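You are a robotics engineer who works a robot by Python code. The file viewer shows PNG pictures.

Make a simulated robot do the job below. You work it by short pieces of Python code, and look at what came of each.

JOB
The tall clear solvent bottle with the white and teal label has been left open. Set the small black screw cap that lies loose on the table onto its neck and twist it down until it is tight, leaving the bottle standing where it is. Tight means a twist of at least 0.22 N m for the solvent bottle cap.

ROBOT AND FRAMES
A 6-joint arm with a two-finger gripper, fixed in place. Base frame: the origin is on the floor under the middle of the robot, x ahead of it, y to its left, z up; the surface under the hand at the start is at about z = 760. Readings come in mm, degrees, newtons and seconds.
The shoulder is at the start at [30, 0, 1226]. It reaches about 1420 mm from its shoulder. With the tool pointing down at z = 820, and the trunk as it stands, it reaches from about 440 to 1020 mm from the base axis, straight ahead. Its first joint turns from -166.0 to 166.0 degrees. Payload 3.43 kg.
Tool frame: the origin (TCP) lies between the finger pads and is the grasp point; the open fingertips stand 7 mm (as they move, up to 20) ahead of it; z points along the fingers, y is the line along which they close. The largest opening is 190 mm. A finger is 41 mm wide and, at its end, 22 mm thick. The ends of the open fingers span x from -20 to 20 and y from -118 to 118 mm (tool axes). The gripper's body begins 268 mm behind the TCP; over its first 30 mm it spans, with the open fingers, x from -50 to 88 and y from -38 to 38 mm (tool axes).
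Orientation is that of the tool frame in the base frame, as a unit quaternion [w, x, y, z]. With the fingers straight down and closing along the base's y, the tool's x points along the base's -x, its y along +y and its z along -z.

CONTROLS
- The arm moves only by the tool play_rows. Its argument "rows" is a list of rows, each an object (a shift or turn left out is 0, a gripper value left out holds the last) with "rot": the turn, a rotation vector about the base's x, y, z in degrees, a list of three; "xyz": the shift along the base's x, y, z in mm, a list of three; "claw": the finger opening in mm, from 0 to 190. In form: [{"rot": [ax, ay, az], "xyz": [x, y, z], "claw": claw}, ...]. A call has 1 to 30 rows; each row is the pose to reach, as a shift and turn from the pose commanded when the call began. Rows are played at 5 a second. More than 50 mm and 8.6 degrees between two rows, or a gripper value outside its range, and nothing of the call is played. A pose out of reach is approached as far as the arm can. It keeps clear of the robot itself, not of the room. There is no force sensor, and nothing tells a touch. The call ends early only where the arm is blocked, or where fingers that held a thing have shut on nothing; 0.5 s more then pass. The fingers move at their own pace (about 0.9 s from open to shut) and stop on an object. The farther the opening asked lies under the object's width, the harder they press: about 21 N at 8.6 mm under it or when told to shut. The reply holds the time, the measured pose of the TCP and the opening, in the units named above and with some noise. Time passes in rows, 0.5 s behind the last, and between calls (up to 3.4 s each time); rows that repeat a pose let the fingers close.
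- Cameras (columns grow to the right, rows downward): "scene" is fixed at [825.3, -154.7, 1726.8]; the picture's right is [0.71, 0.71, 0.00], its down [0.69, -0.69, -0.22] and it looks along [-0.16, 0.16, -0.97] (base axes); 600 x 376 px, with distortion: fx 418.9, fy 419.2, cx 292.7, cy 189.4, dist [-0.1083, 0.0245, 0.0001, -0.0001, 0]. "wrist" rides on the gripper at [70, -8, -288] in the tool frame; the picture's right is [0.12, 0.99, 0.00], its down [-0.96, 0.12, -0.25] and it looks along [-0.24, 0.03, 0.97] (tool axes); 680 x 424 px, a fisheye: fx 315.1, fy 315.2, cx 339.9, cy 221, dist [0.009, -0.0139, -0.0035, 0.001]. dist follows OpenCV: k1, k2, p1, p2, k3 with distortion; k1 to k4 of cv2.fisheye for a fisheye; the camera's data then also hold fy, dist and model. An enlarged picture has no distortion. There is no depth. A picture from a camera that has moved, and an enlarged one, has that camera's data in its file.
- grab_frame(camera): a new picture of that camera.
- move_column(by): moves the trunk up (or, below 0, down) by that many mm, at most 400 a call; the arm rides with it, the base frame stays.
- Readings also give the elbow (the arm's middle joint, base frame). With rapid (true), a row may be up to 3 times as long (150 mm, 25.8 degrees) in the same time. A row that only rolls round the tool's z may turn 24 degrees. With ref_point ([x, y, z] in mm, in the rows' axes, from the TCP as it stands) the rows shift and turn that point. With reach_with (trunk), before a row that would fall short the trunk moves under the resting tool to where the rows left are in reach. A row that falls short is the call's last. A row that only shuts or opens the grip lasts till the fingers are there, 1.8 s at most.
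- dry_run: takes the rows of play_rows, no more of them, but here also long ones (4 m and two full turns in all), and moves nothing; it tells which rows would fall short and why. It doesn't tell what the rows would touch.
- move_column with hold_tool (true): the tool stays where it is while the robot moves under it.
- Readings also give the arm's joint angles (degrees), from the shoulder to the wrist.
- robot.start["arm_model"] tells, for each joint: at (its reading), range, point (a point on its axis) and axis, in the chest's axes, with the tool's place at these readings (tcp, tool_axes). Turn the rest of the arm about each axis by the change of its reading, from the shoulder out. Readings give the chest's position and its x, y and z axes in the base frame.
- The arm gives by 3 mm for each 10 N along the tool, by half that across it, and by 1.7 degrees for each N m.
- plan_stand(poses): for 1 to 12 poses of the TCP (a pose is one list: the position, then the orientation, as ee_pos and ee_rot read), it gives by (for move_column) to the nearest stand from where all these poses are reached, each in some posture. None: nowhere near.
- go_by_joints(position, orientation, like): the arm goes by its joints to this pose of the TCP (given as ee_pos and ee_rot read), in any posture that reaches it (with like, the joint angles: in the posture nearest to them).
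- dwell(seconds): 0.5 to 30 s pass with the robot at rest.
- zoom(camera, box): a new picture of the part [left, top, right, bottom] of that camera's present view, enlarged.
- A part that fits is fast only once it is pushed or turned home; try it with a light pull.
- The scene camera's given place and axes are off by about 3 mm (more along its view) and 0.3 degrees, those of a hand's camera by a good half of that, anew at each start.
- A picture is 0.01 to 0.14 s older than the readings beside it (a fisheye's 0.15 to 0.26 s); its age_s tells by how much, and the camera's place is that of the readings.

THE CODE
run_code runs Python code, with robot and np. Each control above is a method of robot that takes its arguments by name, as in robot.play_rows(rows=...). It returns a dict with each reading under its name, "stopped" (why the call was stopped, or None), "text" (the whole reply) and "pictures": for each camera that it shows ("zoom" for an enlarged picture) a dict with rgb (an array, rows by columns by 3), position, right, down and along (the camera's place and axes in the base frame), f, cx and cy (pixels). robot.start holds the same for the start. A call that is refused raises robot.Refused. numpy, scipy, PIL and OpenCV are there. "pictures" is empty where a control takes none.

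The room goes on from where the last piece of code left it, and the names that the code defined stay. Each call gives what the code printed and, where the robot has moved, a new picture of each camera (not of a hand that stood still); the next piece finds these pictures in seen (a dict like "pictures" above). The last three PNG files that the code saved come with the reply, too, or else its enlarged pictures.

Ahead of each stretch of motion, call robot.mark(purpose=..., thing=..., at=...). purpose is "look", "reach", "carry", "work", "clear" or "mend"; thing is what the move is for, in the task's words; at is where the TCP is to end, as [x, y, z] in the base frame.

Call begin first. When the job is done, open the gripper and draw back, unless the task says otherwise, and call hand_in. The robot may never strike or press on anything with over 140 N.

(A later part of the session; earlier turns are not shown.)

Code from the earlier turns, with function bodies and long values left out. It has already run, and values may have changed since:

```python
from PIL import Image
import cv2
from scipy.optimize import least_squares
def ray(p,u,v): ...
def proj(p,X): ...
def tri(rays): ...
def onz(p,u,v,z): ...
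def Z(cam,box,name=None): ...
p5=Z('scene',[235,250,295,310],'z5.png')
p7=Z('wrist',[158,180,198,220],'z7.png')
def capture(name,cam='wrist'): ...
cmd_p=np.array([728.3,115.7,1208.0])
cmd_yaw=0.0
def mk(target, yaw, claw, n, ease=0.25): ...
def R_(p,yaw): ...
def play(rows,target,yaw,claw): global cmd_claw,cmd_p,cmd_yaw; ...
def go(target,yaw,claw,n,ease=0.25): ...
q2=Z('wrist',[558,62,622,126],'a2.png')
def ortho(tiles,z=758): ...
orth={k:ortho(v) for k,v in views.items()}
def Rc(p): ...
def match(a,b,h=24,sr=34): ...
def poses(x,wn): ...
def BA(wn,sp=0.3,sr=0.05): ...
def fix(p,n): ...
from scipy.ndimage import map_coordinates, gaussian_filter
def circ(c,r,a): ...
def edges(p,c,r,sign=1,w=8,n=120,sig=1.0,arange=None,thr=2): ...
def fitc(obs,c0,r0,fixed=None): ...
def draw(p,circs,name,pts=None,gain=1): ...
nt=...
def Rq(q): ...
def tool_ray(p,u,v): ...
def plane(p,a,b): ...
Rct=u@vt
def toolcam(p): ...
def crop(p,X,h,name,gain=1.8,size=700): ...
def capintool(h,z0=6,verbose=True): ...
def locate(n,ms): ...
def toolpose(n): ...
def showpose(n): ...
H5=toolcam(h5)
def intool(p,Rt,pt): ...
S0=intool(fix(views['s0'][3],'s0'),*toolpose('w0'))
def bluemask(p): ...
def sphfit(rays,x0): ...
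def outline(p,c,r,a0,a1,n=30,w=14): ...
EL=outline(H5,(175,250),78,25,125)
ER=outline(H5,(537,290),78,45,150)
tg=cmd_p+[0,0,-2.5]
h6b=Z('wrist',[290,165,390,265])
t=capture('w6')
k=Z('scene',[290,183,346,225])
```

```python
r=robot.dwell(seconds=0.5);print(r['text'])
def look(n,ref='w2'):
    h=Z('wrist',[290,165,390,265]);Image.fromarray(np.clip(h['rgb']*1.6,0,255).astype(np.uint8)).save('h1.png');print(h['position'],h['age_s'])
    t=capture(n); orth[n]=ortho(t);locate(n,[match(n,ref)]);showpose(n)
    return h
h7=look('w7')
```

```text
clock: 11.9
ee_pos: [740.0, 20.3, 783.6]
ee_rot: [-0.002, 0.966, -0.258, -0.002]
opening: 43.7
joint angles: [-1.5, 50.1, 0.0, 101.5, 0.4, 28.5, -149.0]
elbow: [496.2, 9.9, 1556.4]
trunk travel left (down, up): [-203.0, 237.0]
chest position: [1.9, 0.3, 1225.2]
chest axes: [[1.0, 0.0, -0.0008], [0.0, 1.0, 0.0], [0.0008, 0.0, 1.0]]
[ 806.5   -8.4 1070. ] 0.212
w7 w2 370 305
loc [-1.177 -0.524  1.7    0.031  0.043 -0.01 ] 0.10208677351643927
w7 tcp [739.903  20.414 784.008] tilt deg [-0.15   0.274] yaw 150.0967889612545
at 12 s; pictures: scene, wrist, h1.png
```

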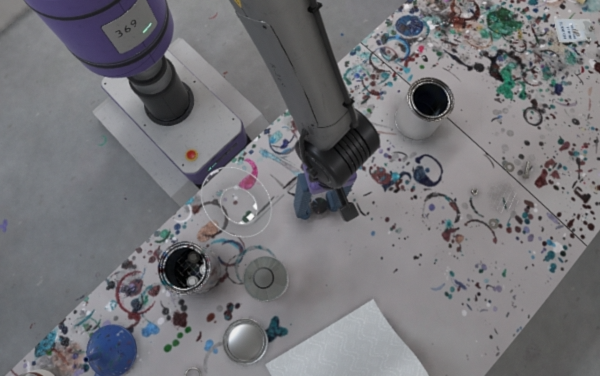

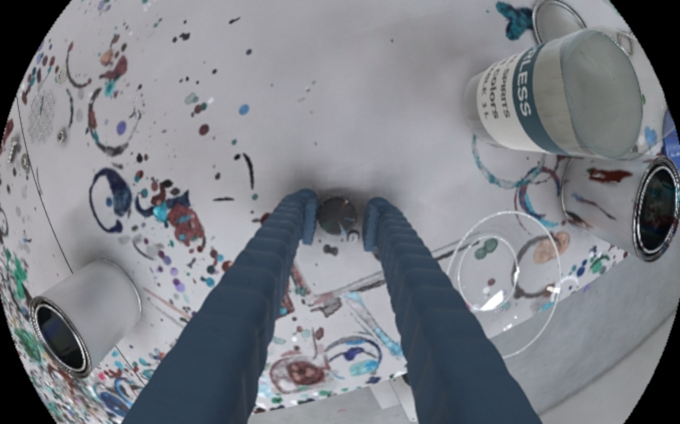

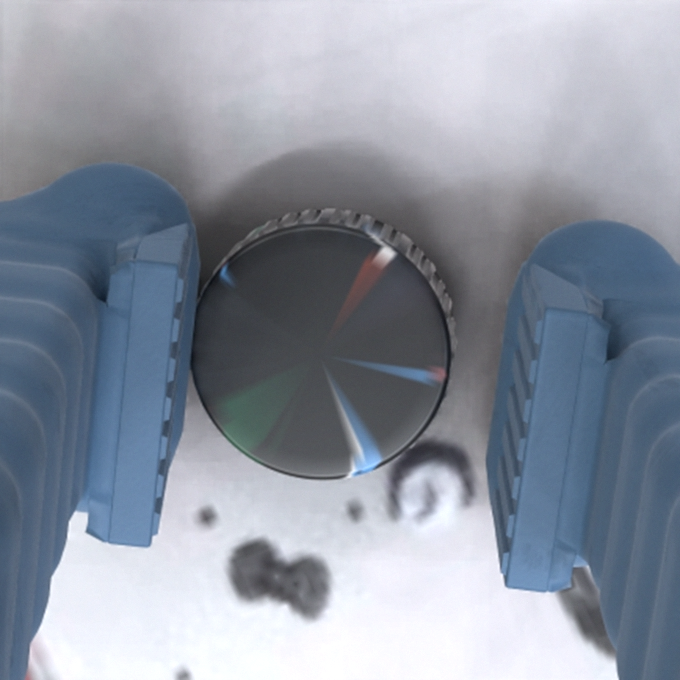

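```python
r8=play([dict(claw=50),dict(claw=50)],cmd_p,cmd_yaw,50)
h8=look('w8')
```

```text
clock: 12.7
ee_pos: [738.5, 20.6, 783.8]
ee_rot: [-0.002, 0.966, -0.258, -0.002]
opening: 49.6
joint angles: [-1.5, 50.1, 0.0, 101.6, 0.5, 28.4, -149.1]
elbow: [496.2, 9.9, 1556.4]
joints allow a turn about the tool's z of: [320.0, -20.0]
trunk travel left (down, up): [-203.0, 237.0]
chest position: [2.1, 0.3, 1225.2]
chest axes: [[1.0, 0.0, -0.001], [0.0, 1.0, 0.0], [0.001, 0.0, 1.0]]
stopped None
[ 805.1   -8.4 1070.5] 0.212
w8 w2 401 313
loc [-0.313 -0.917  0.565  0.024 -0.029  0.007] 0.10166591030884006
w8 tcp [739.393  20.358 783.399] tilt deg [-0.148  0.332] yaw 150.05705972385584
at 13 s; pictures: scene, wrist, h1.png
```

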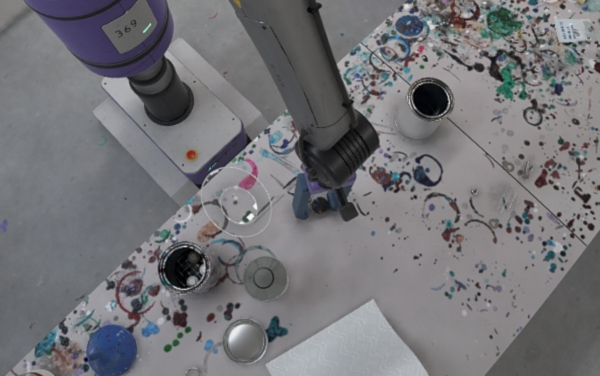

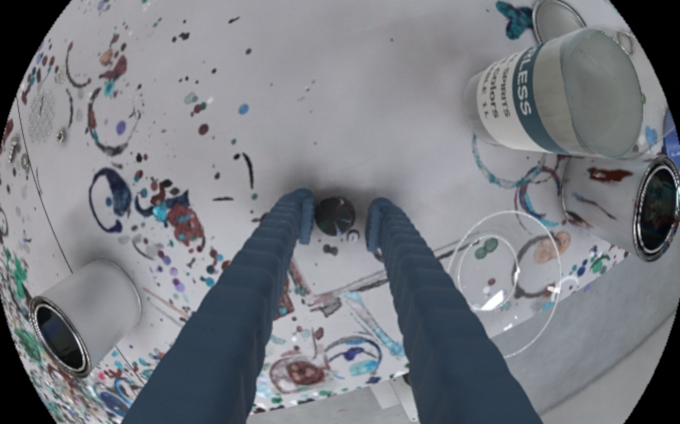

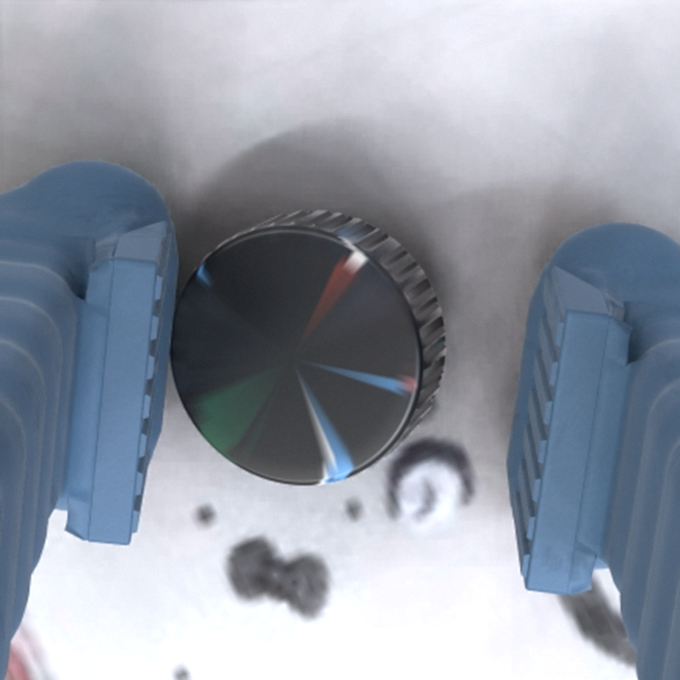

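```python
tg=np.array([740.9,20.9,784.7]);d=[float(x) for x in tg-cmd_p]
r9=play([dict(xyz=[x*0.5 for x in d],claw=50),dict(xyz=d,claw=50)],tg,cmd_yaw,50)
```

```text
clock: 13.4
ee_pos: [740.0, 21.7, 786.4]
ee_rot: [-0.001, 0.966, -0.258, -0.002]
opening: 49.6
joint angles: [-1.7, 49.9, 0.0, 101.4, 0.3, 28.8, -148.8]
elbow: [494.2, 11.8, 1557.5]
joints allow a turn about the tool's z of: [320.0, -20.0]
trunk travel left (down, up): [-203.0, 237.0]
chest position: [2.0, 0.2, 1225.2]
chest axes: [[1.0, 0.0, -0.0009], [0.0, 1.0, 0.0001], [0.0009, -0.0001, 1.0]]
stopped None
at 13 s; pictures: scene, wrist
```

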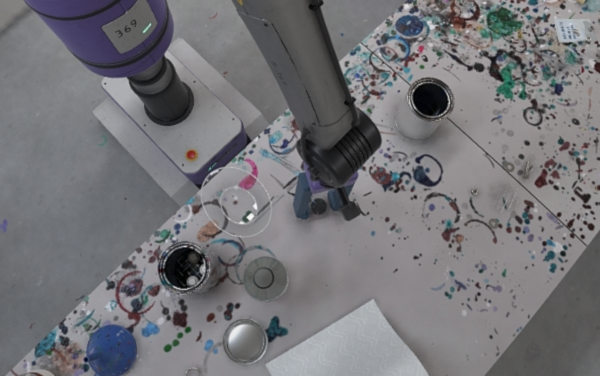

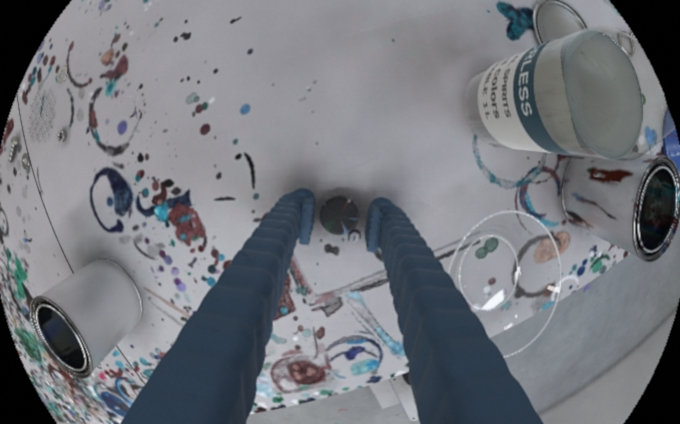

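```python
h9=look('w9')
k=Z('scene',[290,183,346,225]);Image.fromarray(np.clip((k['rgb']-25.)*2.5,0,255).astype(np.uint8)).resize((1200,754),Image.BICUBIC).save('h2.png')
```

```text
[ 806.1   -7.6 1072.6] 0.219
w9 w2 411 349
loc [-0.256 -0.252 -0.4    0.073  0.073 -0.065] 0.08375184176958875
w9 tcp [740.029  21.59  784.608] tilt deg [-0.229  0.293] yaw 150.0890372714365
at 13 s; pictures: h1.png, h2.png
```

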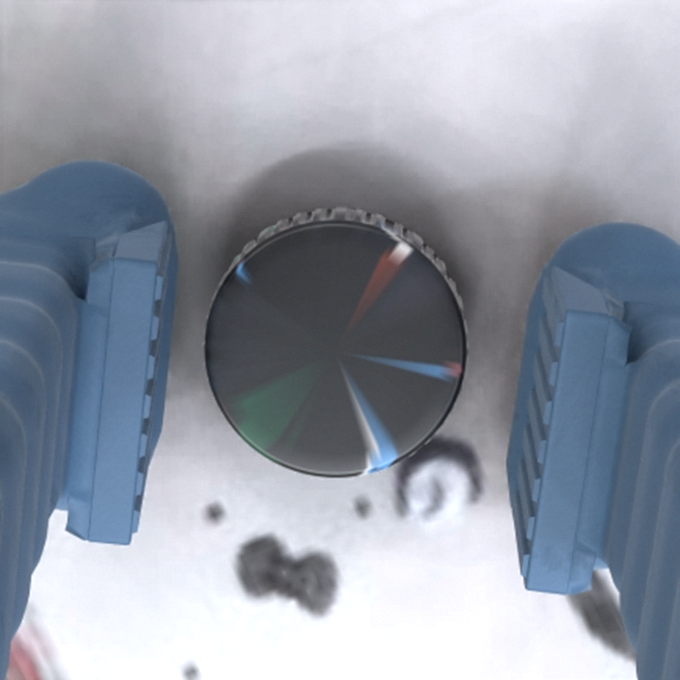

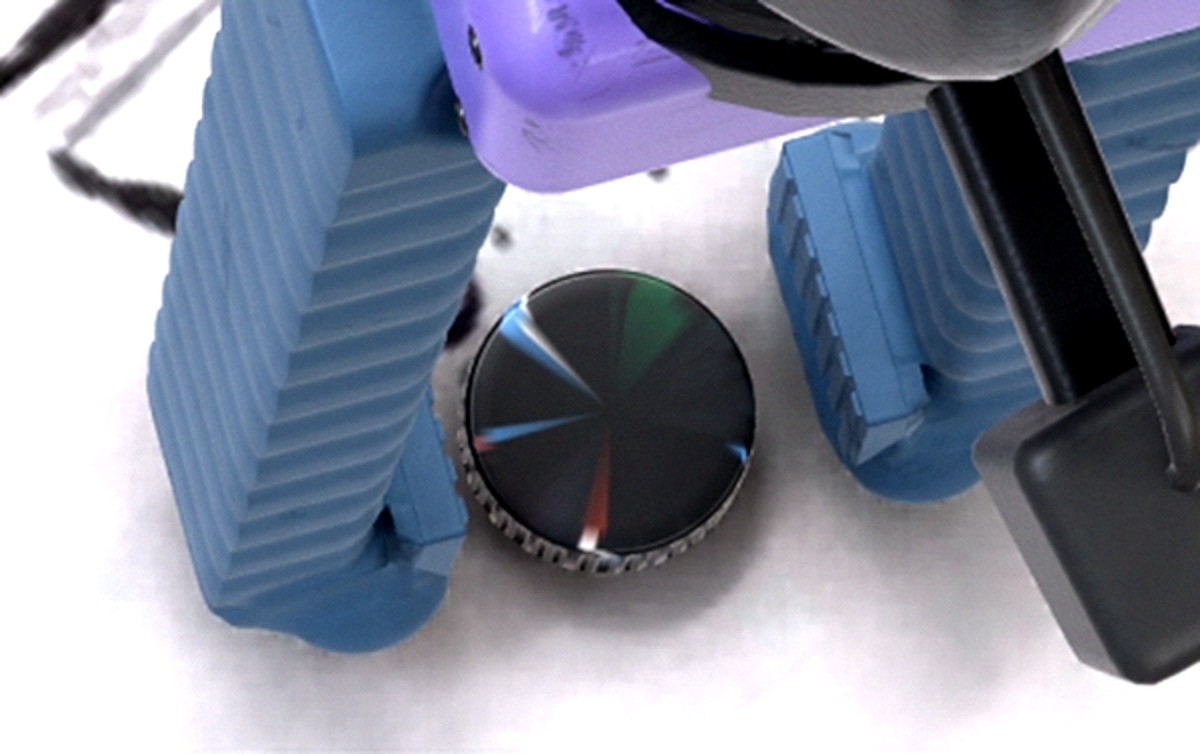

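```python
tg=np.array([741.6,20.5,778.2]);rows=mk(tg,150,50,3,0.4);rows+=[rows[-1]]
r10=play(rows,tg,150,50)
h10=look('w10');capintool(h10,3)
```

```text
clock: 14.3
ee_pos: [740.2, 21.2, 779.2]
ee_rot: [-0.001, 0.966, -0.258, -0.002]
opening: 49.6
joint angles: [-1.7, 50.4, 0.0, 101.2, 0.3, 28.5, -148.7]
elbow: [496.7, 13.9, 1553.4]
joints allow a turn about the tool's z of: [320.0, -20.0]
trunk travel left (down, up): [-203.0, 237.0]
chest position: [2.2, 0.3, 1225.2]
chest axes: [[1.0, 0.0, -0.0011], [0.0, 1.0, 0.0], [0.0011, 0.0, 1.0]]
stopped None
[ 807.    -7.4 1066.6] 0.22
w10 w2 384 312
loc [-0.269 -0.08   1.934  0.039  0.045 -0.066] 0.09159473925398162
w10 tcp [740.732  21.784 780.966] tilt deg [-0.265  0.257] yaw 150.0886585884982
cap in tool [ 2.48   0.326  1.278 18.66 ] 0.019098272735643462 97
at 14 s; pictures: scene, wrist, h1.png
```

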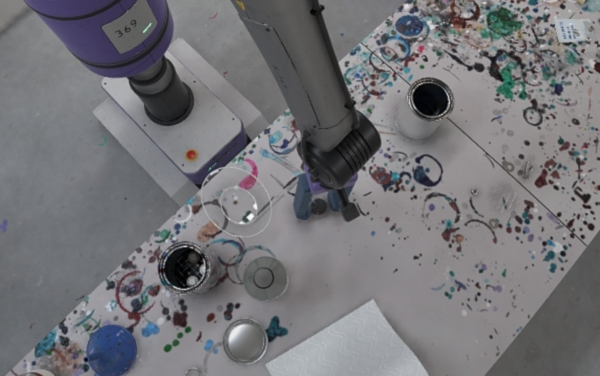

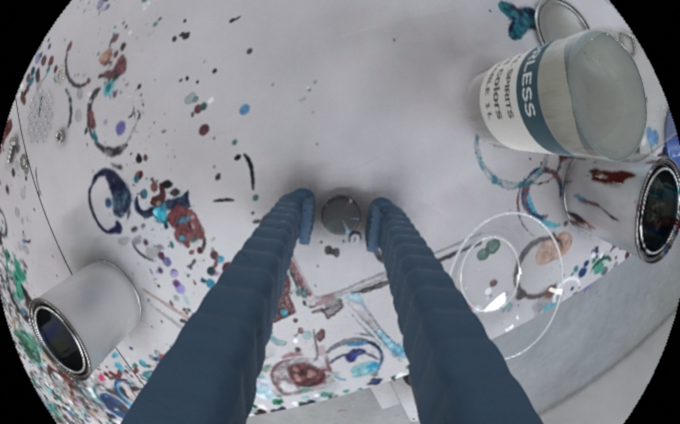

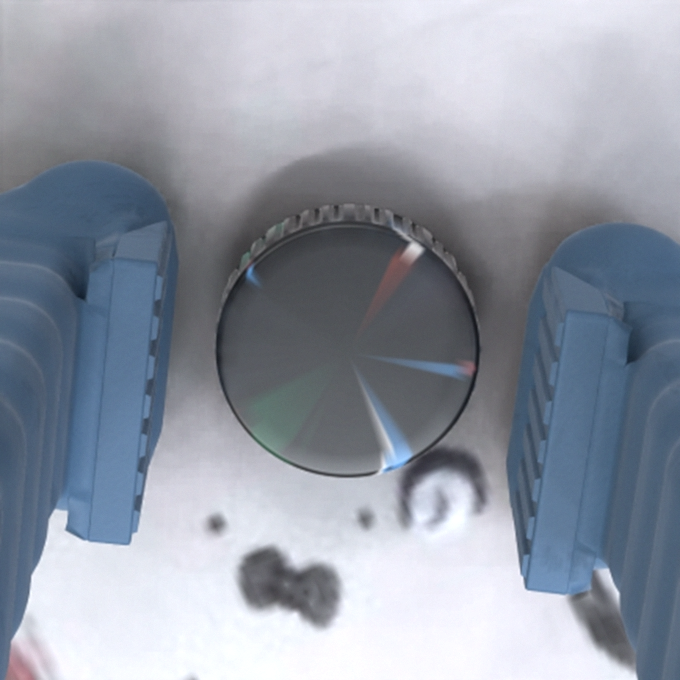

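```python
robot.mark(purpose='reach',thing='small black screw cap',at=[742.3,20.5,778.5])
tg=cmd_p+[1.6,-1.1,-1.0];d=[float(x) for x in tg-cmd_p]
r11=play([dict(xyz=d,claw=46),dict(xyz=d,claw=41),dict(xyz=d,claw=36),dict(xyz=d,claw=32)],tg,150,32)
h11=look('w11')
```

```text
clock: 15.4
ee_pos: [742.0, 21.7, 780.6]
ee_rot: [0.0, 0.966, -0.257, -0.001]
opening: 37.1
joint angles: [-1.6, 50.5, 0.0, 101.1, 0.1, 28.5, -148.7]
elbow: [500.4, 13.0, 1550.5]
joints allow a turn about the tool's z of: [320.0, -20.0]
trunk travel left (down, up): [-203.0, 237.0]
chest position: [1.8, 0.3, 1225.2]
chest axes: [[1.0, 0.0, -0.0007], [0.0, 1.0, 0.0], [0.0007, 0.0, 1.0]]
stopped None
[ 808.    -6.7 1067.1] 0.205
w11 w2 338 279
loc [-1.319 -0.888  1.437 -0.003 -0.105 -0.007] 0.07767096765863063
w11 tcp [741.982  20.794 780.582] tilt deg [-0.     0.097] yaw 150.15538471434257
at 15 s; pictures: scene, wrist, h1.png
```

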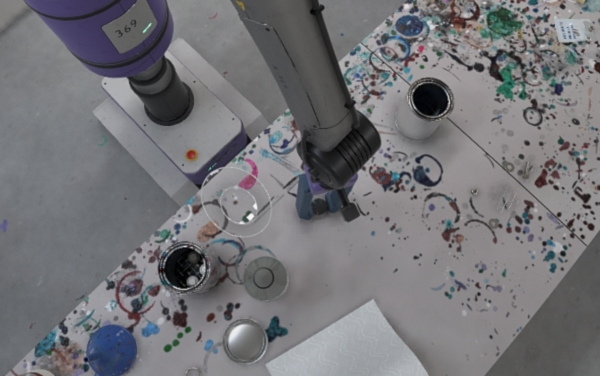

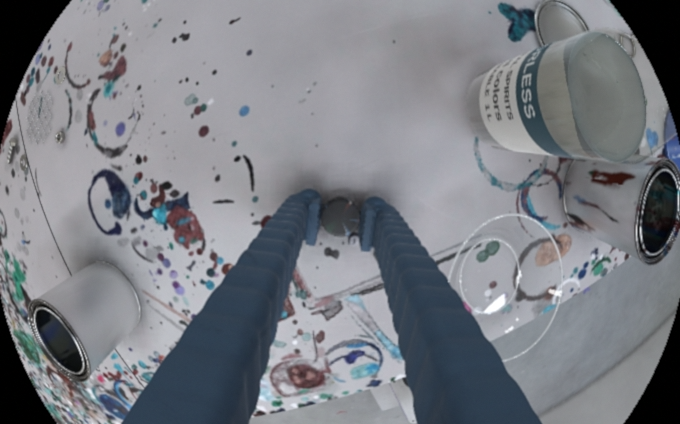

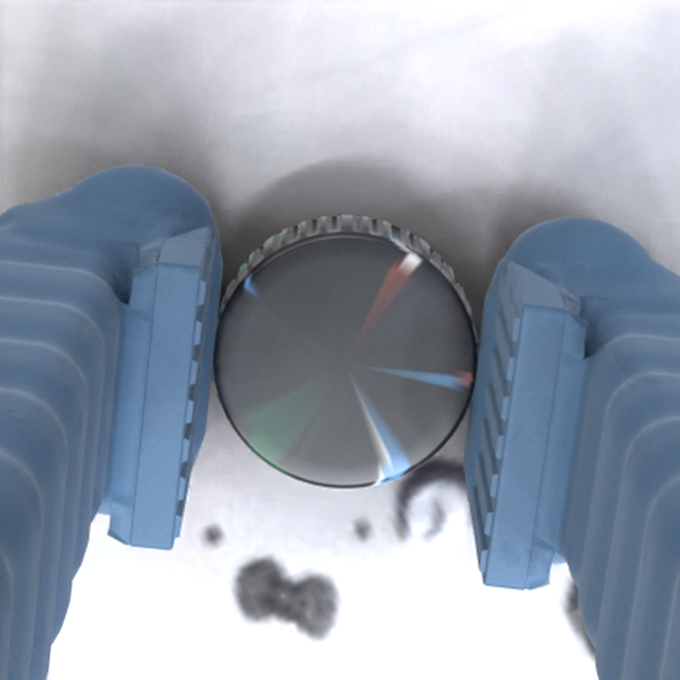

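```python
robot.mark(purpose='carry',thing='small black screw cap',at=[781.7,-177,1004])
r12=go(cmd_p+[0,0,30],150,32,4,0.5)
h12=look('w12')
```

```text
clock: 16.6
ee_pos: [742.7, 19.8, 809.2]
ee_rot: [0.0, 0.966, -0.257, -0.001]
opening: 37.1
joint angles: [-1.6, 48.0, 0.0, 101.3, 0.0, 30.7, -148.6]
elbow: [486.0, 14.0, 1574.2]
joints allow a turn about the tool's z of: [320.0, -20.0]
trunk travel left (down, up): [-203.0, 237.0]
chest position: [2.0, 0.3, 1225.2]
chest axes: [[1.0, 0.0, -0.0008], [0.0, 1.0, 0.0], [0.0008, 0.0, 1.0]]
stopped None
[ 807.2   -8.  1097.4] 0.206
w12 w2 323 281
loc [ 0.201 -0.193 -0.503 -0.006 -0.066 -0.057] 0.07199853295806992
w12 tcp [742.605  20.127 808.959] tilt deg [-0.019  0.085] yaw 150.16041694589885
at 17 s; pictures: scene, wrist, h1.png
```

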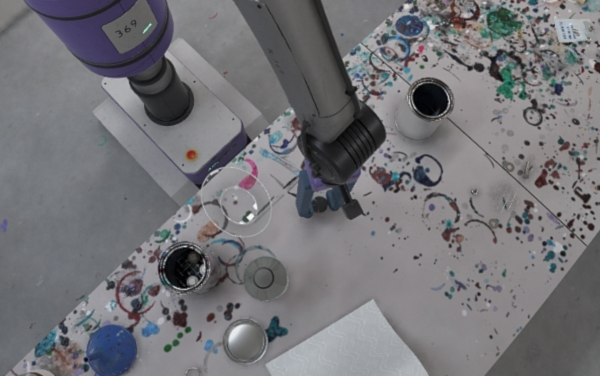

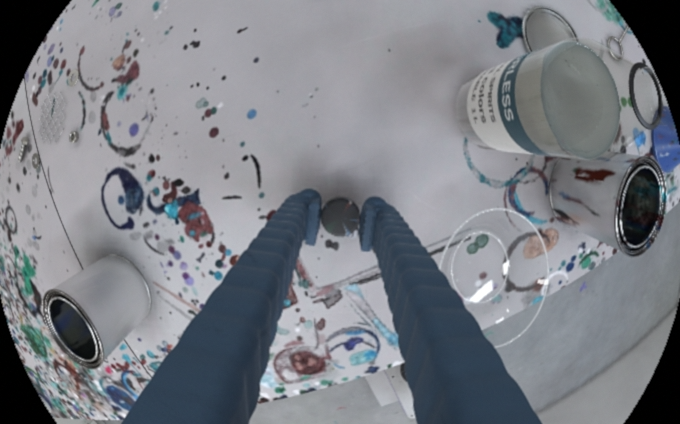

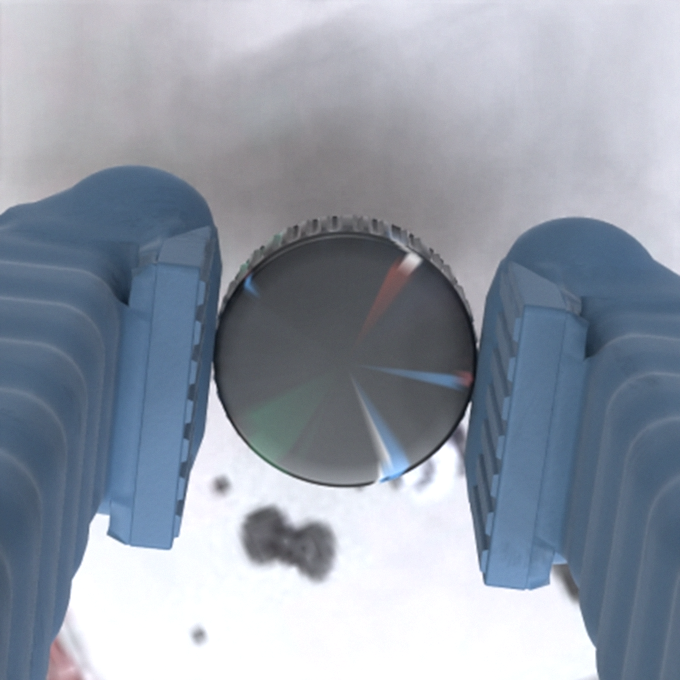

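```python
def capxy(h,z):
    H=toolcam(h);c=np.array([0,0,z])
    for w in (14,5):
        E=edges(H,c,18.7,1,w,80,1.0,(115,245));x,e=fitc([(H,E)],c,18.7,fixed={2:z,3:18.72});c=x[:3]
    return x,e
print(capxy(h11,1.9),capxy(h12,1.9))
n12=Z('wrist',[612,55,680,135])
c=[781.7,-177,983.5]
obs=[(q,edges(q,c,19.1,1,w,120)) for q,w in ((fix(q2,'w1'),12),(fix(p5,'s0'),5),(fix(p7,'w0'),7),(fix(n12,'w12'),12))]
ringfit,e=fitc(obs,c,19.1);print('ring',ringfit,e)
nf,e=fitc([(fix(q2,'w1'),nt)],[781.9,-177,995],16,fixed={0:ringfit[0],1:ringfit[1]});print('neck',nf,e)
draw(fix(n12,'w12'),[(ringfit[:3],ringfit[3],(255,0,0)),(nf[:3],nf[3],(0,255,0))],'b1.png')
lab12=Z('wrist',[450,30,630,170],'b2.png')
def bez(P,n,ease=0.3):
    u=np.linspace(0,1,2001)[:,None];P=[np.array(p,float) for p in P]
    B=(1-u)**3*P[0]+3*u*(1-u)**2*P[1]+3*u**2*(1-u)*P[2]+u**3*P[3]
    L=np.r_[0,np.cumsum(np.linalg.norm(np.diff(B,axis=0),axis=1))];L/=L[-1]
    t=np.linspace(0,1,2001); v=np.minimum(1,np.minimum(t,1-t)/ease); s=np.cumsum(v); s=(s-s[0])/(s[-1]-s[0])
    ss=np.interp(np.arange(1,n+1)/n,t,s)
    return np.stack([np.interp(ss,L,B[:,i]) for i in range(3)],1),ss
hov=np.array([782.2,-177.5,1035.])
Bz,ss=bez([cmd_p,cmd_p+[0,0,210],hov+[-18,90,45],hov],16)
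for b in Bz: print(b,np.linalg.norm(b[:2]-ringfit[:2]))
rows=[dict(xyz=[float(x) for x in b-cmd_p],rot=[0,0,float(2*s)]) for b,s in zip(Bz,ss)]
print(robot.dry_run(rows=rows)['text'])
```

```text
(array([ 0.715,  0.17 ,  1.9  , 18.72 ]), np.float64(0.019086577748755218)) (array([ 0.816,  0.186,  1.9  , 18.72 ]), np.float64(0.021322386749565325))
ring [ 781.739 -176.555  983.067   19.064] 0.18889521992564973
neck [ 781.739 -176.555  997.935   15.793] 0.16121650650388375
[743.202  19.39  810.677] 199.6984236630458
[743.231  19.241 821.05 ] 199.54682180160188
[743.362  18.576 838.308] 198.86834699745307
[743.734  16.685 862.399] 196.94140351930625
[744.575  12.405 893.007] 192.5800000422471
[746.016   5.083 925.251] 185.11727285264365
[748.135  -5.679 956.469] 174.14898383083056
[751.081 -20.626 985.826] 158.91397354361646
[ 755.007  -40.523 1011.923] 138.63345820250808
[ 759.992  -65.754 1032.627] 112.91412516446391
[ 765.899  -95.586 1045.41 ] 82.50341536123705
[ 771.856 -125.605 1048.693] 51.899263175724705
[ 776.513 -149.008 1045.499] 28.038026801792775
[ 779.731 -165.141 1040.462] 11.588493886231591
[ 781.594 -174.471 1036.471] 2.0886348062226827
[ 782.2 -177.5 1035. ] 1.0518012867811295
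every row is in reach
at 17 s; pictures: scene, wrist, b1.png, b2.png
```

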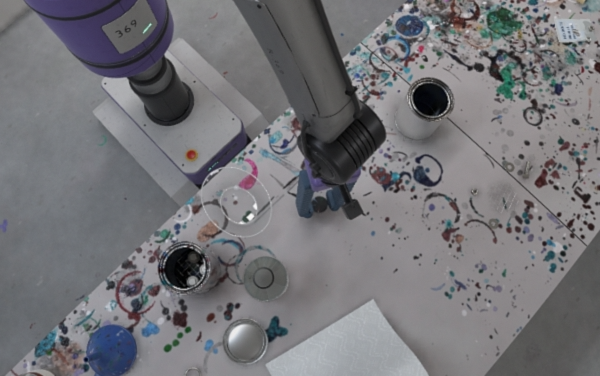

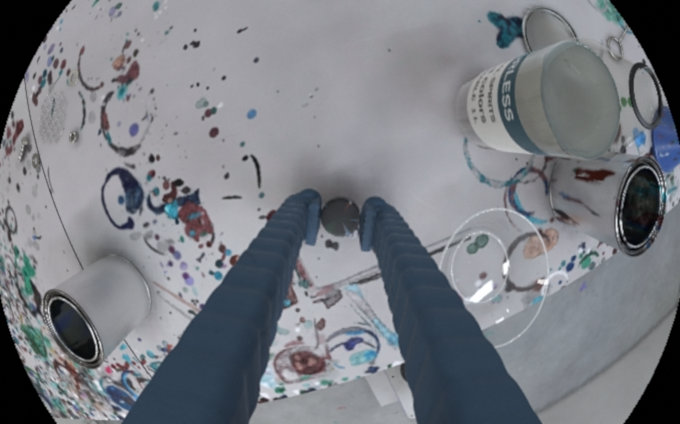

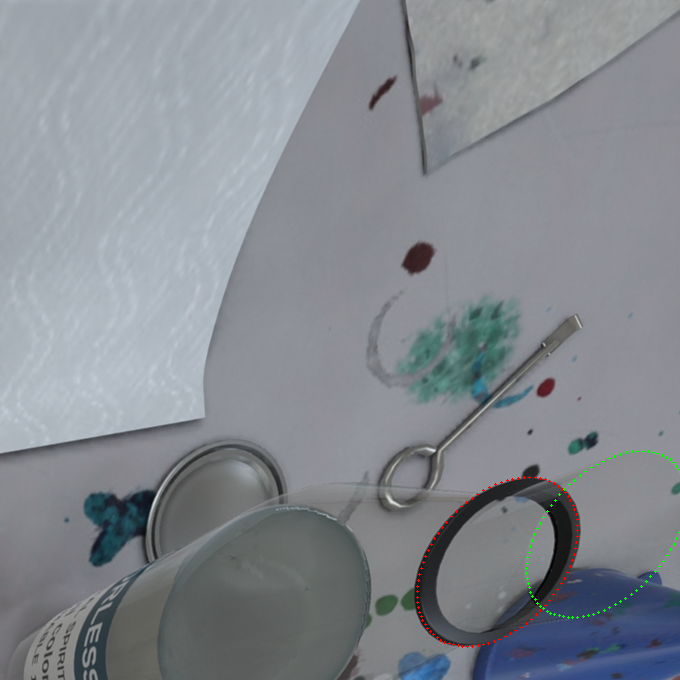

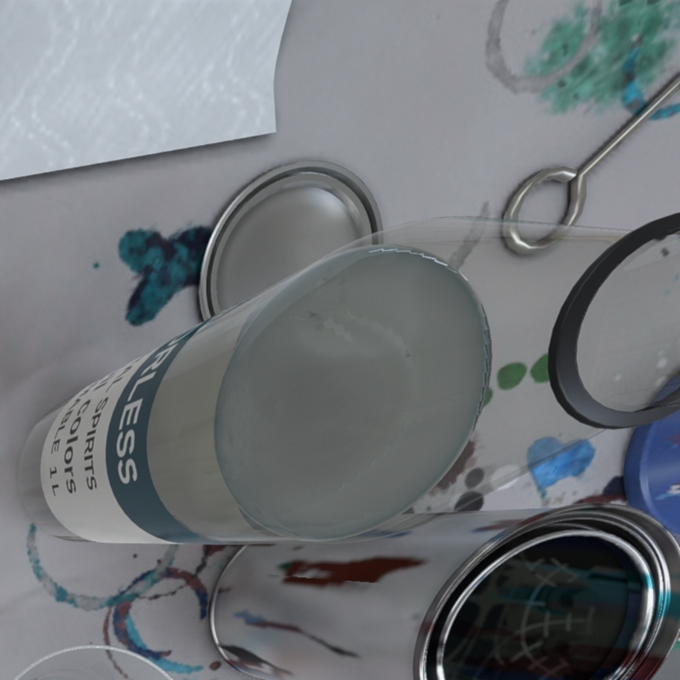

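```python
hov=np.array([781.6,-176.7,1033.])
Bz,ss=bez([cmd_p,cmd_p+[0,0,210],hov+[-15,75,55],hov],16)
rows=[dict(xyz=[float(x) for x in b-cmd_p],rot=[0,0,float(2*s)]) for b,s in zip(Bz,ss)]
r13=play(rows,hov,152,32)
h13=look('w13','w0');print(capxy(h13,1.9))
```

```text
clock: 20.3
ee_pos: [780.1, -175.3, 1035.3]
ee_rot: [0.001, 0.971, -0.24, 0.0]
opening: 37.1
joint angles: [13.1, 37.8, 0.0, 85.4, -0.2, 56.7, -165.2]
elbow: [403.4, -85.6, 1647.3]
joints allow a turn about the tool's z of: [330.0, 0.0]
trunk travel left (down, up): [-203.0, 237.0]
chest position: [2.0, 0.4, 1225.2]
chest axes: [[1.0, 0.0, -0.0009], [0.0, 1.0, -0.0001], [0.0009, 0.0001, 1.0]]
stopped None
[ 846.8 -199.7 1321.4] 0.225
w13 w0 299 285
loc [ 0.91  -2.127  1.177  0.319  0.265 -0.501] 0.10495332815345616
w13 tcp [ 781.247 -175.21  1034.86 ] tilt deg [-0.203  0.101] yaw 151.73647170769354
(array([ 0.858,  0.185,  1.9  , 18.72 ]), np.float64(0.023952357670005142))
at 20 s; pictures: scene, wrist, h1.png
```

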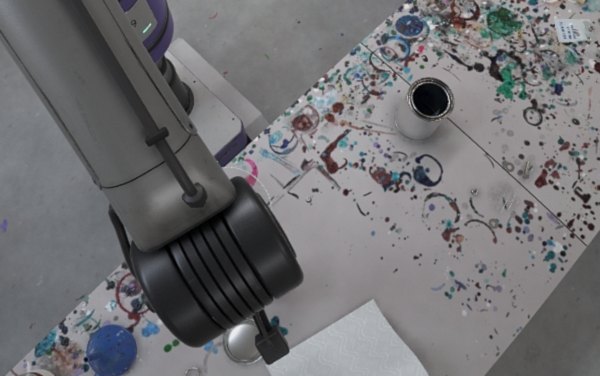

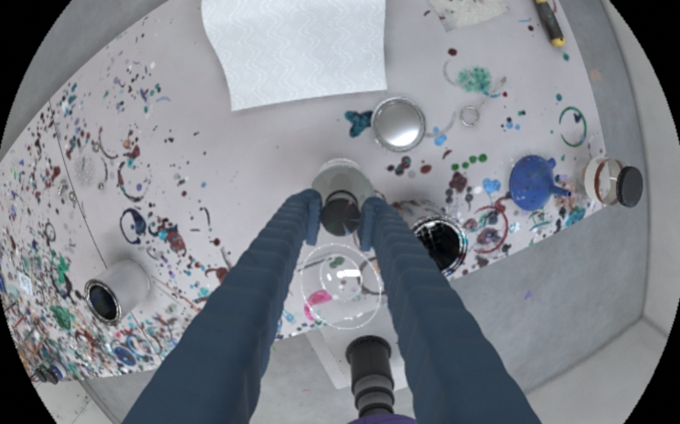

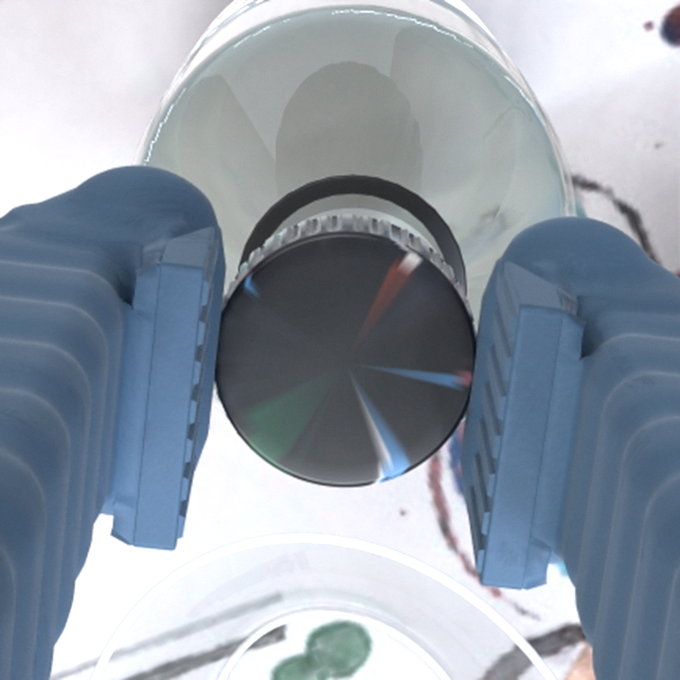

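```python
def ringnow(h,n,span=80,w0=10):
    q=fix(h,n);c=ringfit[:3].copy();az=np.degrees(np.arctan2(*(q['position']-c)[[1,0]]))
    for w in (w0,4):
        E=edges(q,c,19.1,1,w,80,1.0,(az-span,az+span));x,e=fitc([(q,E)],c,19.1,fixed={2:ringfit[2]});c=x[:3]
    print('ring',x,e,len(E),fitc([(q,E)],c,19.1,fixed={2:ringfit[2],3:19.1}))
    return x
ringnow(h13,'w13')
Rt,pt=toolpose('w13');print('cap top',pt+Rt@[0.86,0.19,1.9],'cap bottom',pt+Rt@[0.86,0.19,15.2])
def tcp_from_cam(p):
    Rt=Rc(p)@Rct.T;return p['position']-Rt@[70,-8,-288.],np.degrees(Rt[:2,2]),np.degrees(np.arctan2(-Rt[0,1],Rt[1,1]))
print(tcp_from_cam(h13),tcp_from_cam(seen['wrist']))
h13b=look('w13b','w0');ringnow(h13b,'w13b')
```

```text
ring [ 781.27  -176.797  983.067   18.947] 0.024409394828097675 80 (array([ 781.091, -176.729,  983.067,   19.1  ]), np.float64(0.046785244983007956))
cap top [ 781.908 -175.782 1032.957] cap bottom [ 781.861 -175.758 1019.657]
(array([ 781.449, -175.274, 1033.232]), array([ 0.063, -0.219]), np.float64(152.2369767259732)) (array([ 781.449, -175.274, 1033.232]), array([ 0.063, -0.219]), np.float64(152.2369767259732))
[ 846.8 -199.7 1321.4] 0.225
w13b w0 300 291
loc [ 0.909 -2.099  1.235  0.315  0.265 -0.502] 0.10407743633180479
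w13b tcp [ 781.245 -175.203 1034.917] tilt deg [-0.203  0.096] yaw 151.73569475009316
ring [ 781.261 -176.792  983.067   18.948] 0.027309733178809026 80 (array([ 781.084, -176.724,  983.067,   19.1  ]), np.float64(0.04608406424090283))
at 20 s; pictures: h1.png
```

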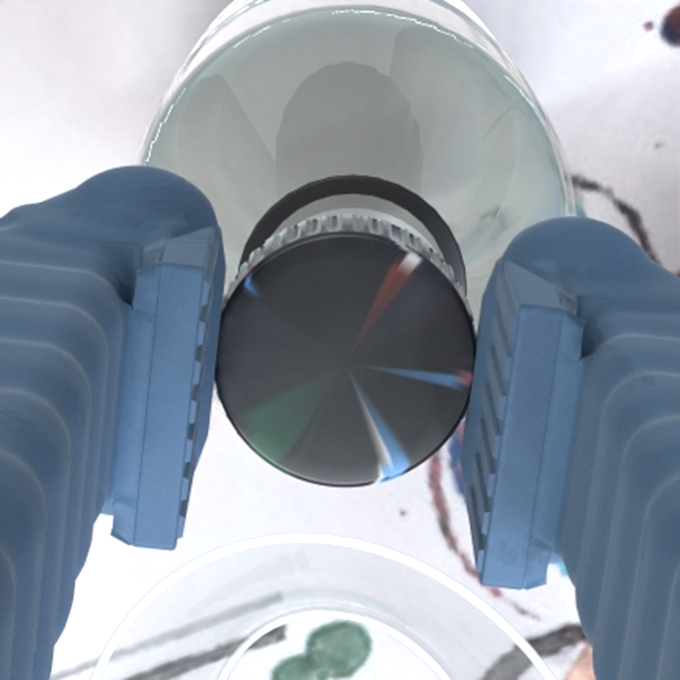

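```python
r14=go([781.1,-177.5,1014.2],152,32,5,0.5)
h14=look('w14','w0');print(capxy(h14,1.9));ringnow(h14,'w14',60,6)
Rt,pt=toolpose('w14');print('cap bottom',pt+Rt@[0.86,0.19,15.2]);print(tcp_from_cam(h14))
```

```text
clock: 21.7
ee_pos: [779.3, -175.8, 1015.2]
ee_rot: [0.001, 0.971, -0.24, 0.0]
opening: 37.1
joint angles: [13.2, 38.7, 0.0, 86.3, -0.2, 54.9, -165.3]
elbow: [411.2, -87.4, 1642.0]
joints allow a turn about the tool's z of: [330.0, 0.0]
trunk travel left (down, up): [-203.0, 237.0]
chest position: [2.1, 0.3, 1225.2]
chest axes: [[1.0, 0.0, -0.001], [0.0, 1.0, 0.0], [0.001, 0.0, 1.0]]
stopped None
[ 845.7 -201.2 1302.2] 0.226
w14 w0 284 278
loc [ 0.522 -0.106  1.881  0.042 -0.063  0.008] 0.08849757880382564
w14 tcp [ 780.684 -176.17  1016.015] tilt deg [ 0.021 -0.09 ] yaw 152.1841190928029
(array([ 0.85 ,  0.188,  1.9  , 18.72 ]), np.float64(0.022279133376404303))
ring [ 781.351 -176.848  983.067   18.897] 0.02467145818591021 80 (array([ 781.129, -176.764,  983.067,   19.1  ]), np.float64(0.0359604288999229))
cap bottom [ 781.361 -176.763 1000.816]
(array([ 779.848, -176.263, 1014.19 ]), array([-0.042, -0.132]), np.float64(152.17582253905928))
at 22 s; pictures: scene, wrist, h1.png
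```

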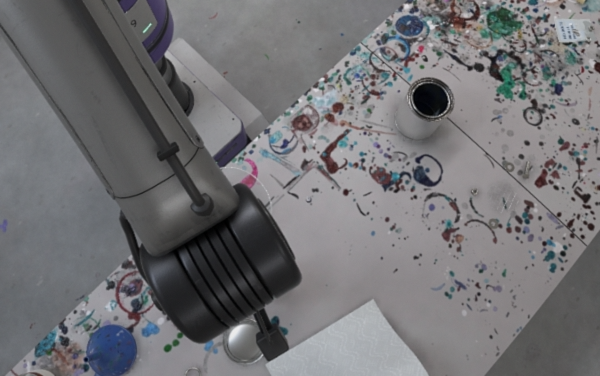

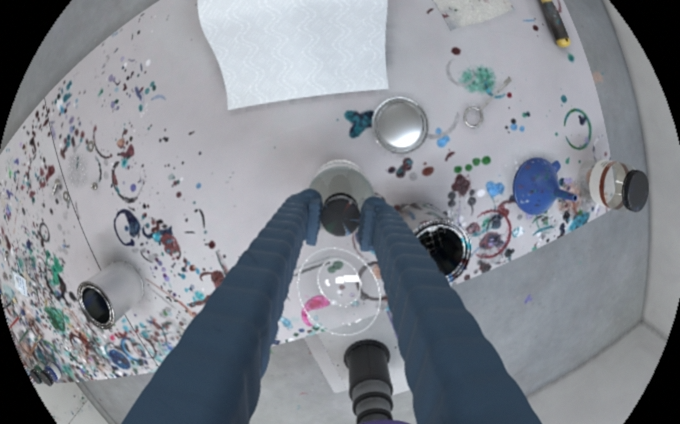

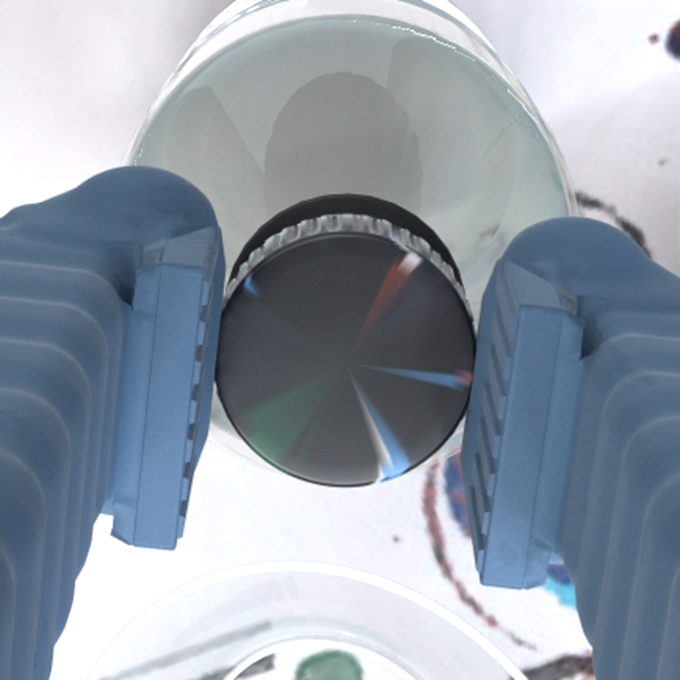

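```python
r15=go([781.3,-177.5,1000.5],152,32,6,0.5)
h15=look('w15','w0');print(capxy(h15,1.9));
Rt,pt=toolpose('w15');print('cap bottom',pt+Rt@[0.86,0.19,15.2]);print(tcp_from_cam(h15));ringnow(h15,'w15',60,5)
```

```text
clock: 22.9
ee_pos: [781.1, -175.9, 1005.3]
ee_rot: [0.001, 0.971, -0.24, 0.001]
opening: 37.1
joint angles: [13.2, 39.2, 0.0, 86.7, -0.1, 53.8, -165.4]
elbow: [414.5, -88.9, 1638.8]
joints allow a turn about the tool's z of: [330.0, 0.0]
trunk travel left (down, up): [-203.0, 237.0]
chest position: [1.4, 0.4, 1225.3]
chest axes: [[1.0, 0.0, -0.0003], [0.0, 1.0, -0.0001], [0.0003, 0.0001, 1.0]]
stopped None
[ 845.6 -201.4 1293.2] 0.211
w15 w0 287 273
loc [ 1.229 -0.46   0.826  0.073  0.14  -0.018] 0.08584476646636414
w15 tcp [ 780.98  -176.602 1006.047] tilt deg [-0.04  -0.063] yaw 152.19701504607147
(array([ 0.848,  0.184,  1.9  , 18.72 ]), np.float64(0.022182179108185096))
cap bottom [ 781.641 -177.188  990.847]
(array([ 780.445, -176.53 , 1005.026]), array([ 0.1  , -0.136]), np.float64(152.21493234327008))
ring [ 781.338 -177.08   983.067   18.939] 0.027404436906742546 80 (array([ 781.16 , -177.015,  983.067,   19.1  ]), np.float64(0.0320382690160983))
at 23 s; pictures: scene, wrist, h1.png
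```

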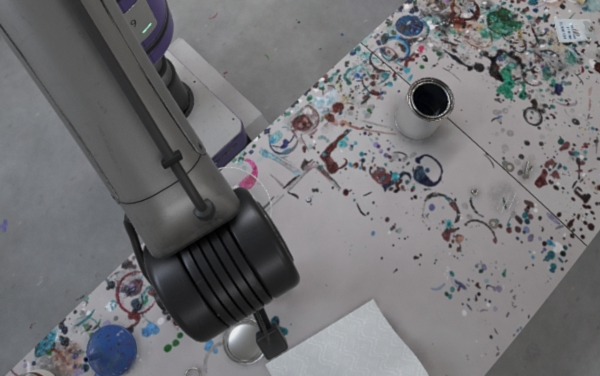

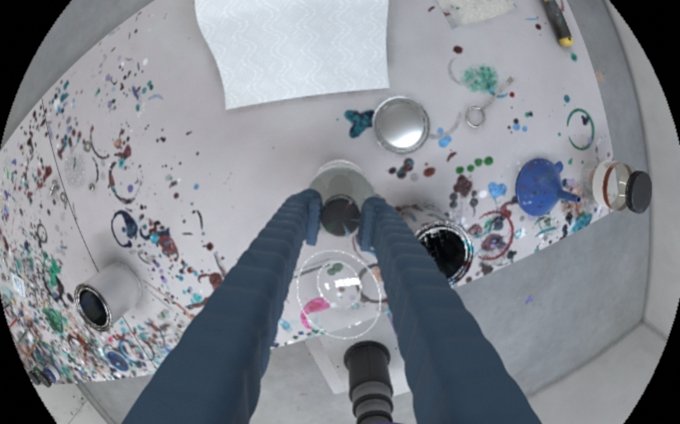

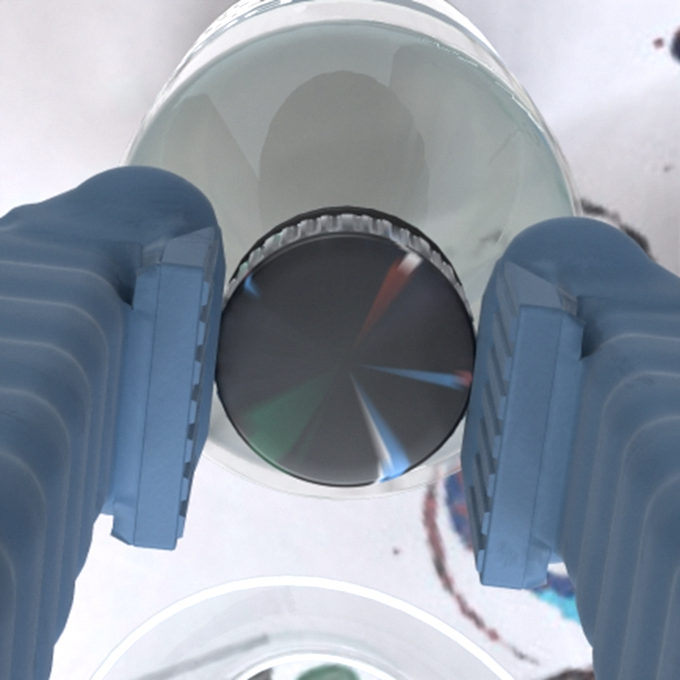

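```python
l15=Z('wrist',[300,145,385,205],'l1.png')
def unwrap(p,r,a0,a1,z0=765,z1=900,sa=8,sz=2,c=None):
    c=ringfit[:2] if c is None else c
    a,z=np.meshgrid(np.radians(np.arange(a0,a1,1/sa)),np.arange(z1,z0,-1/sz))
    P=np.stack([c[0]+r*np.cos(a),c[1]+r*np.sin(a),z],-1)
    uv=proj(p,P.reshape(-1,3)).astype(np.float32)
    return cv2.remap(p['rgb'],uv[:,0].reshape(a.shape),uv[:,1].reshape(a.shape),cv2.INTER_LINEAR)
L12=fix(lab12,'w12')
draw(L12,[([*ringfit[:2],z],42,(255,0,0)) for z in (768,800,860,920)],'l2.png')
Image.fromarray(np.vstack([unwrap(L12,42,-10,170,sa=6),unwrap(fix(l15,'w15'),42,-110,70,sa=6)])).save('l3.png')
```

```text
at 23 s; pictures: l1.png, l2.png, l3.png
```

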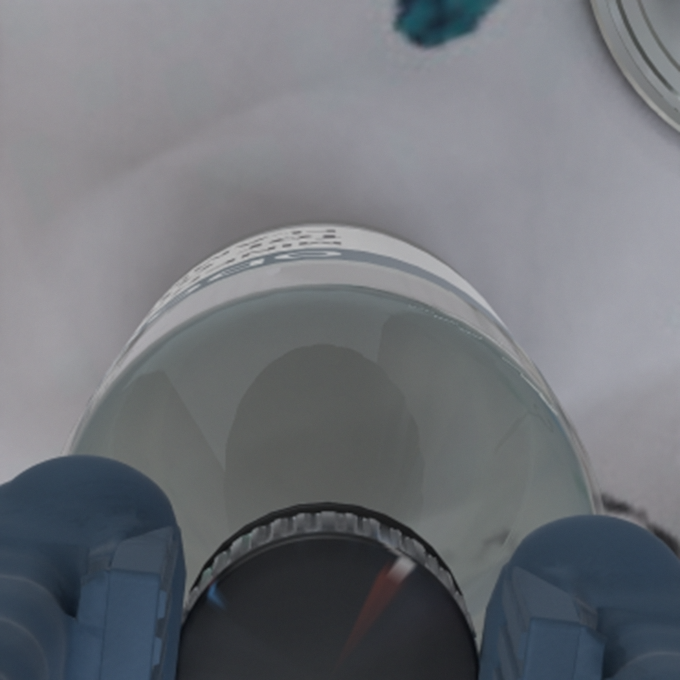

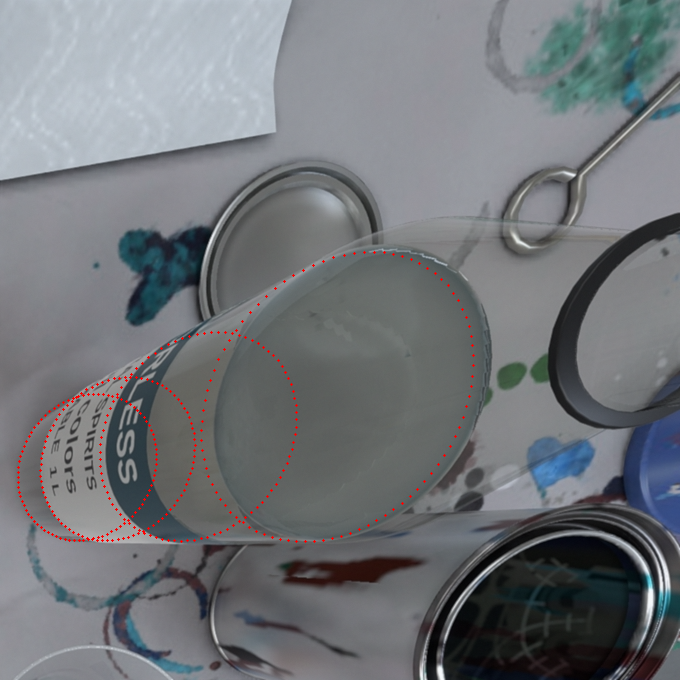

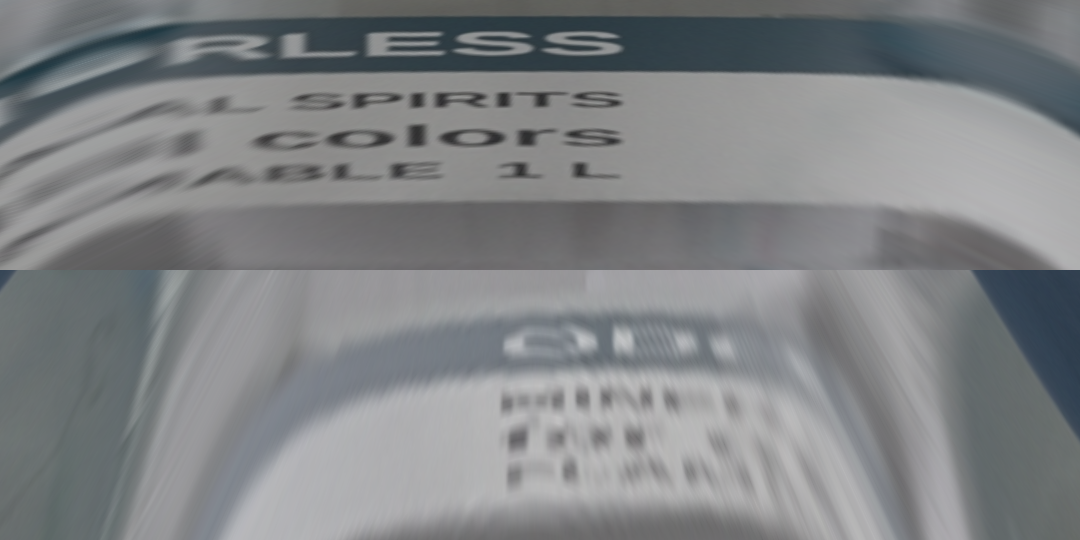

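```python
def offs(yaw,e): 
    a=np.radians(yaw);return e[0]*np.array([-np.cos(a),-np.sin(a)])+e[1]*np.array([-np.sin(a),np.cos(a)])
def twist(yaw1,z1,n,centre,e,claw,ease=0.25):
    t=np.linspace(0,1,2001); v=np.minimum(1,np.minimum(t,1-t)/ease); s=np.cumsum(v); s=(s-s[0])/(s[-1]-s[0])
    ss=np.interp(np.arange(1,n+1)/n,t,s);c0=cmd_p[:2]+offs(cmd_yaw,e);rows=[]
    for k in ss:
        y=cmd_yaw+(yaw1-cmd_yaw)*k;p=np.r_[c0+(np.array(centre)-c0)*k-offs(y,e),cmd_p[2]+(z1-cmd_p[2])*k]
        rows.append(dict(xyz=[float(x) for x in p-cmd_p],rot=[0,0,float(y-cmd_yaw)],claw=claw))
    return rows,p
robot.mark(purpose='work',thing='solvent bottle cap',at=[781.4,-176.8,1002])
rows,p=twist(-88,998.7,18,[781.9,-177.85],[0.8,0.15],32)
print(robot.dry_run(rows=rows)['text'])
try:
    r16=play(rows,p,-88,32)
    h16=look('w16','w0');print(capxy(h16,1.9));print(tcp_from_cam(h16))
    l16=Z('wrist',[300,145,385,205],'l1.png')
    Image.fromarray(np.vstack([unwrap(L12,42,-10,170,sa=6),unwrap(fix(l16,'w16'),42,-10,170,sa=6)])).save('l3.png')
except robot.Refused as ex: print('refused',ex)
```

```text
every row is in reach
clock: 26.8
ee_pos: [782.4, -178.8, 1004.0]
ee_rot: [0.0, 0.693, 0.721, 0.0]
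opening: 37.1
joint angles: [13.4, 39.6, 0.0, 86.5, 0.0, 54.0, 74.3]
elbow: [417.7, -92.6, 1638.3]
joints allow a turn about the tool's z of: [90.0, -240.0]
trunk travel left (down, up): [-203.0, 237.0]
chest position: [1.7, 0.3, 1225.2]
chest axes: [[1.0, 0.0, -0.0006], [0.0, 1.0, -0.0001], [0.0006, 0.0001, 1.0]]
stopped None
[ 769.5 -108.6 1290.7] 0.197
w16 w0 146 112
loc [-2.038  2.167  1.422 -0.219 -0.222  2.011] 0.1790727385618613
w16 tcp [ 780.949 -176.862 1004.449] tilt deg [ 0.062 -0.249] yaw -85.76760569631455
(array([ 0.892,  0.197,  1.9  , 18.72 ]), np.float64(0.016179481446938482))
(array([ 779.376, -178.378, 1002.704]), array([-0.166, -0.028]), np.float64(-87.77787470126397))
at 27 s; pictures: scene, wrist, h1.png, l1.png, l3.png
```

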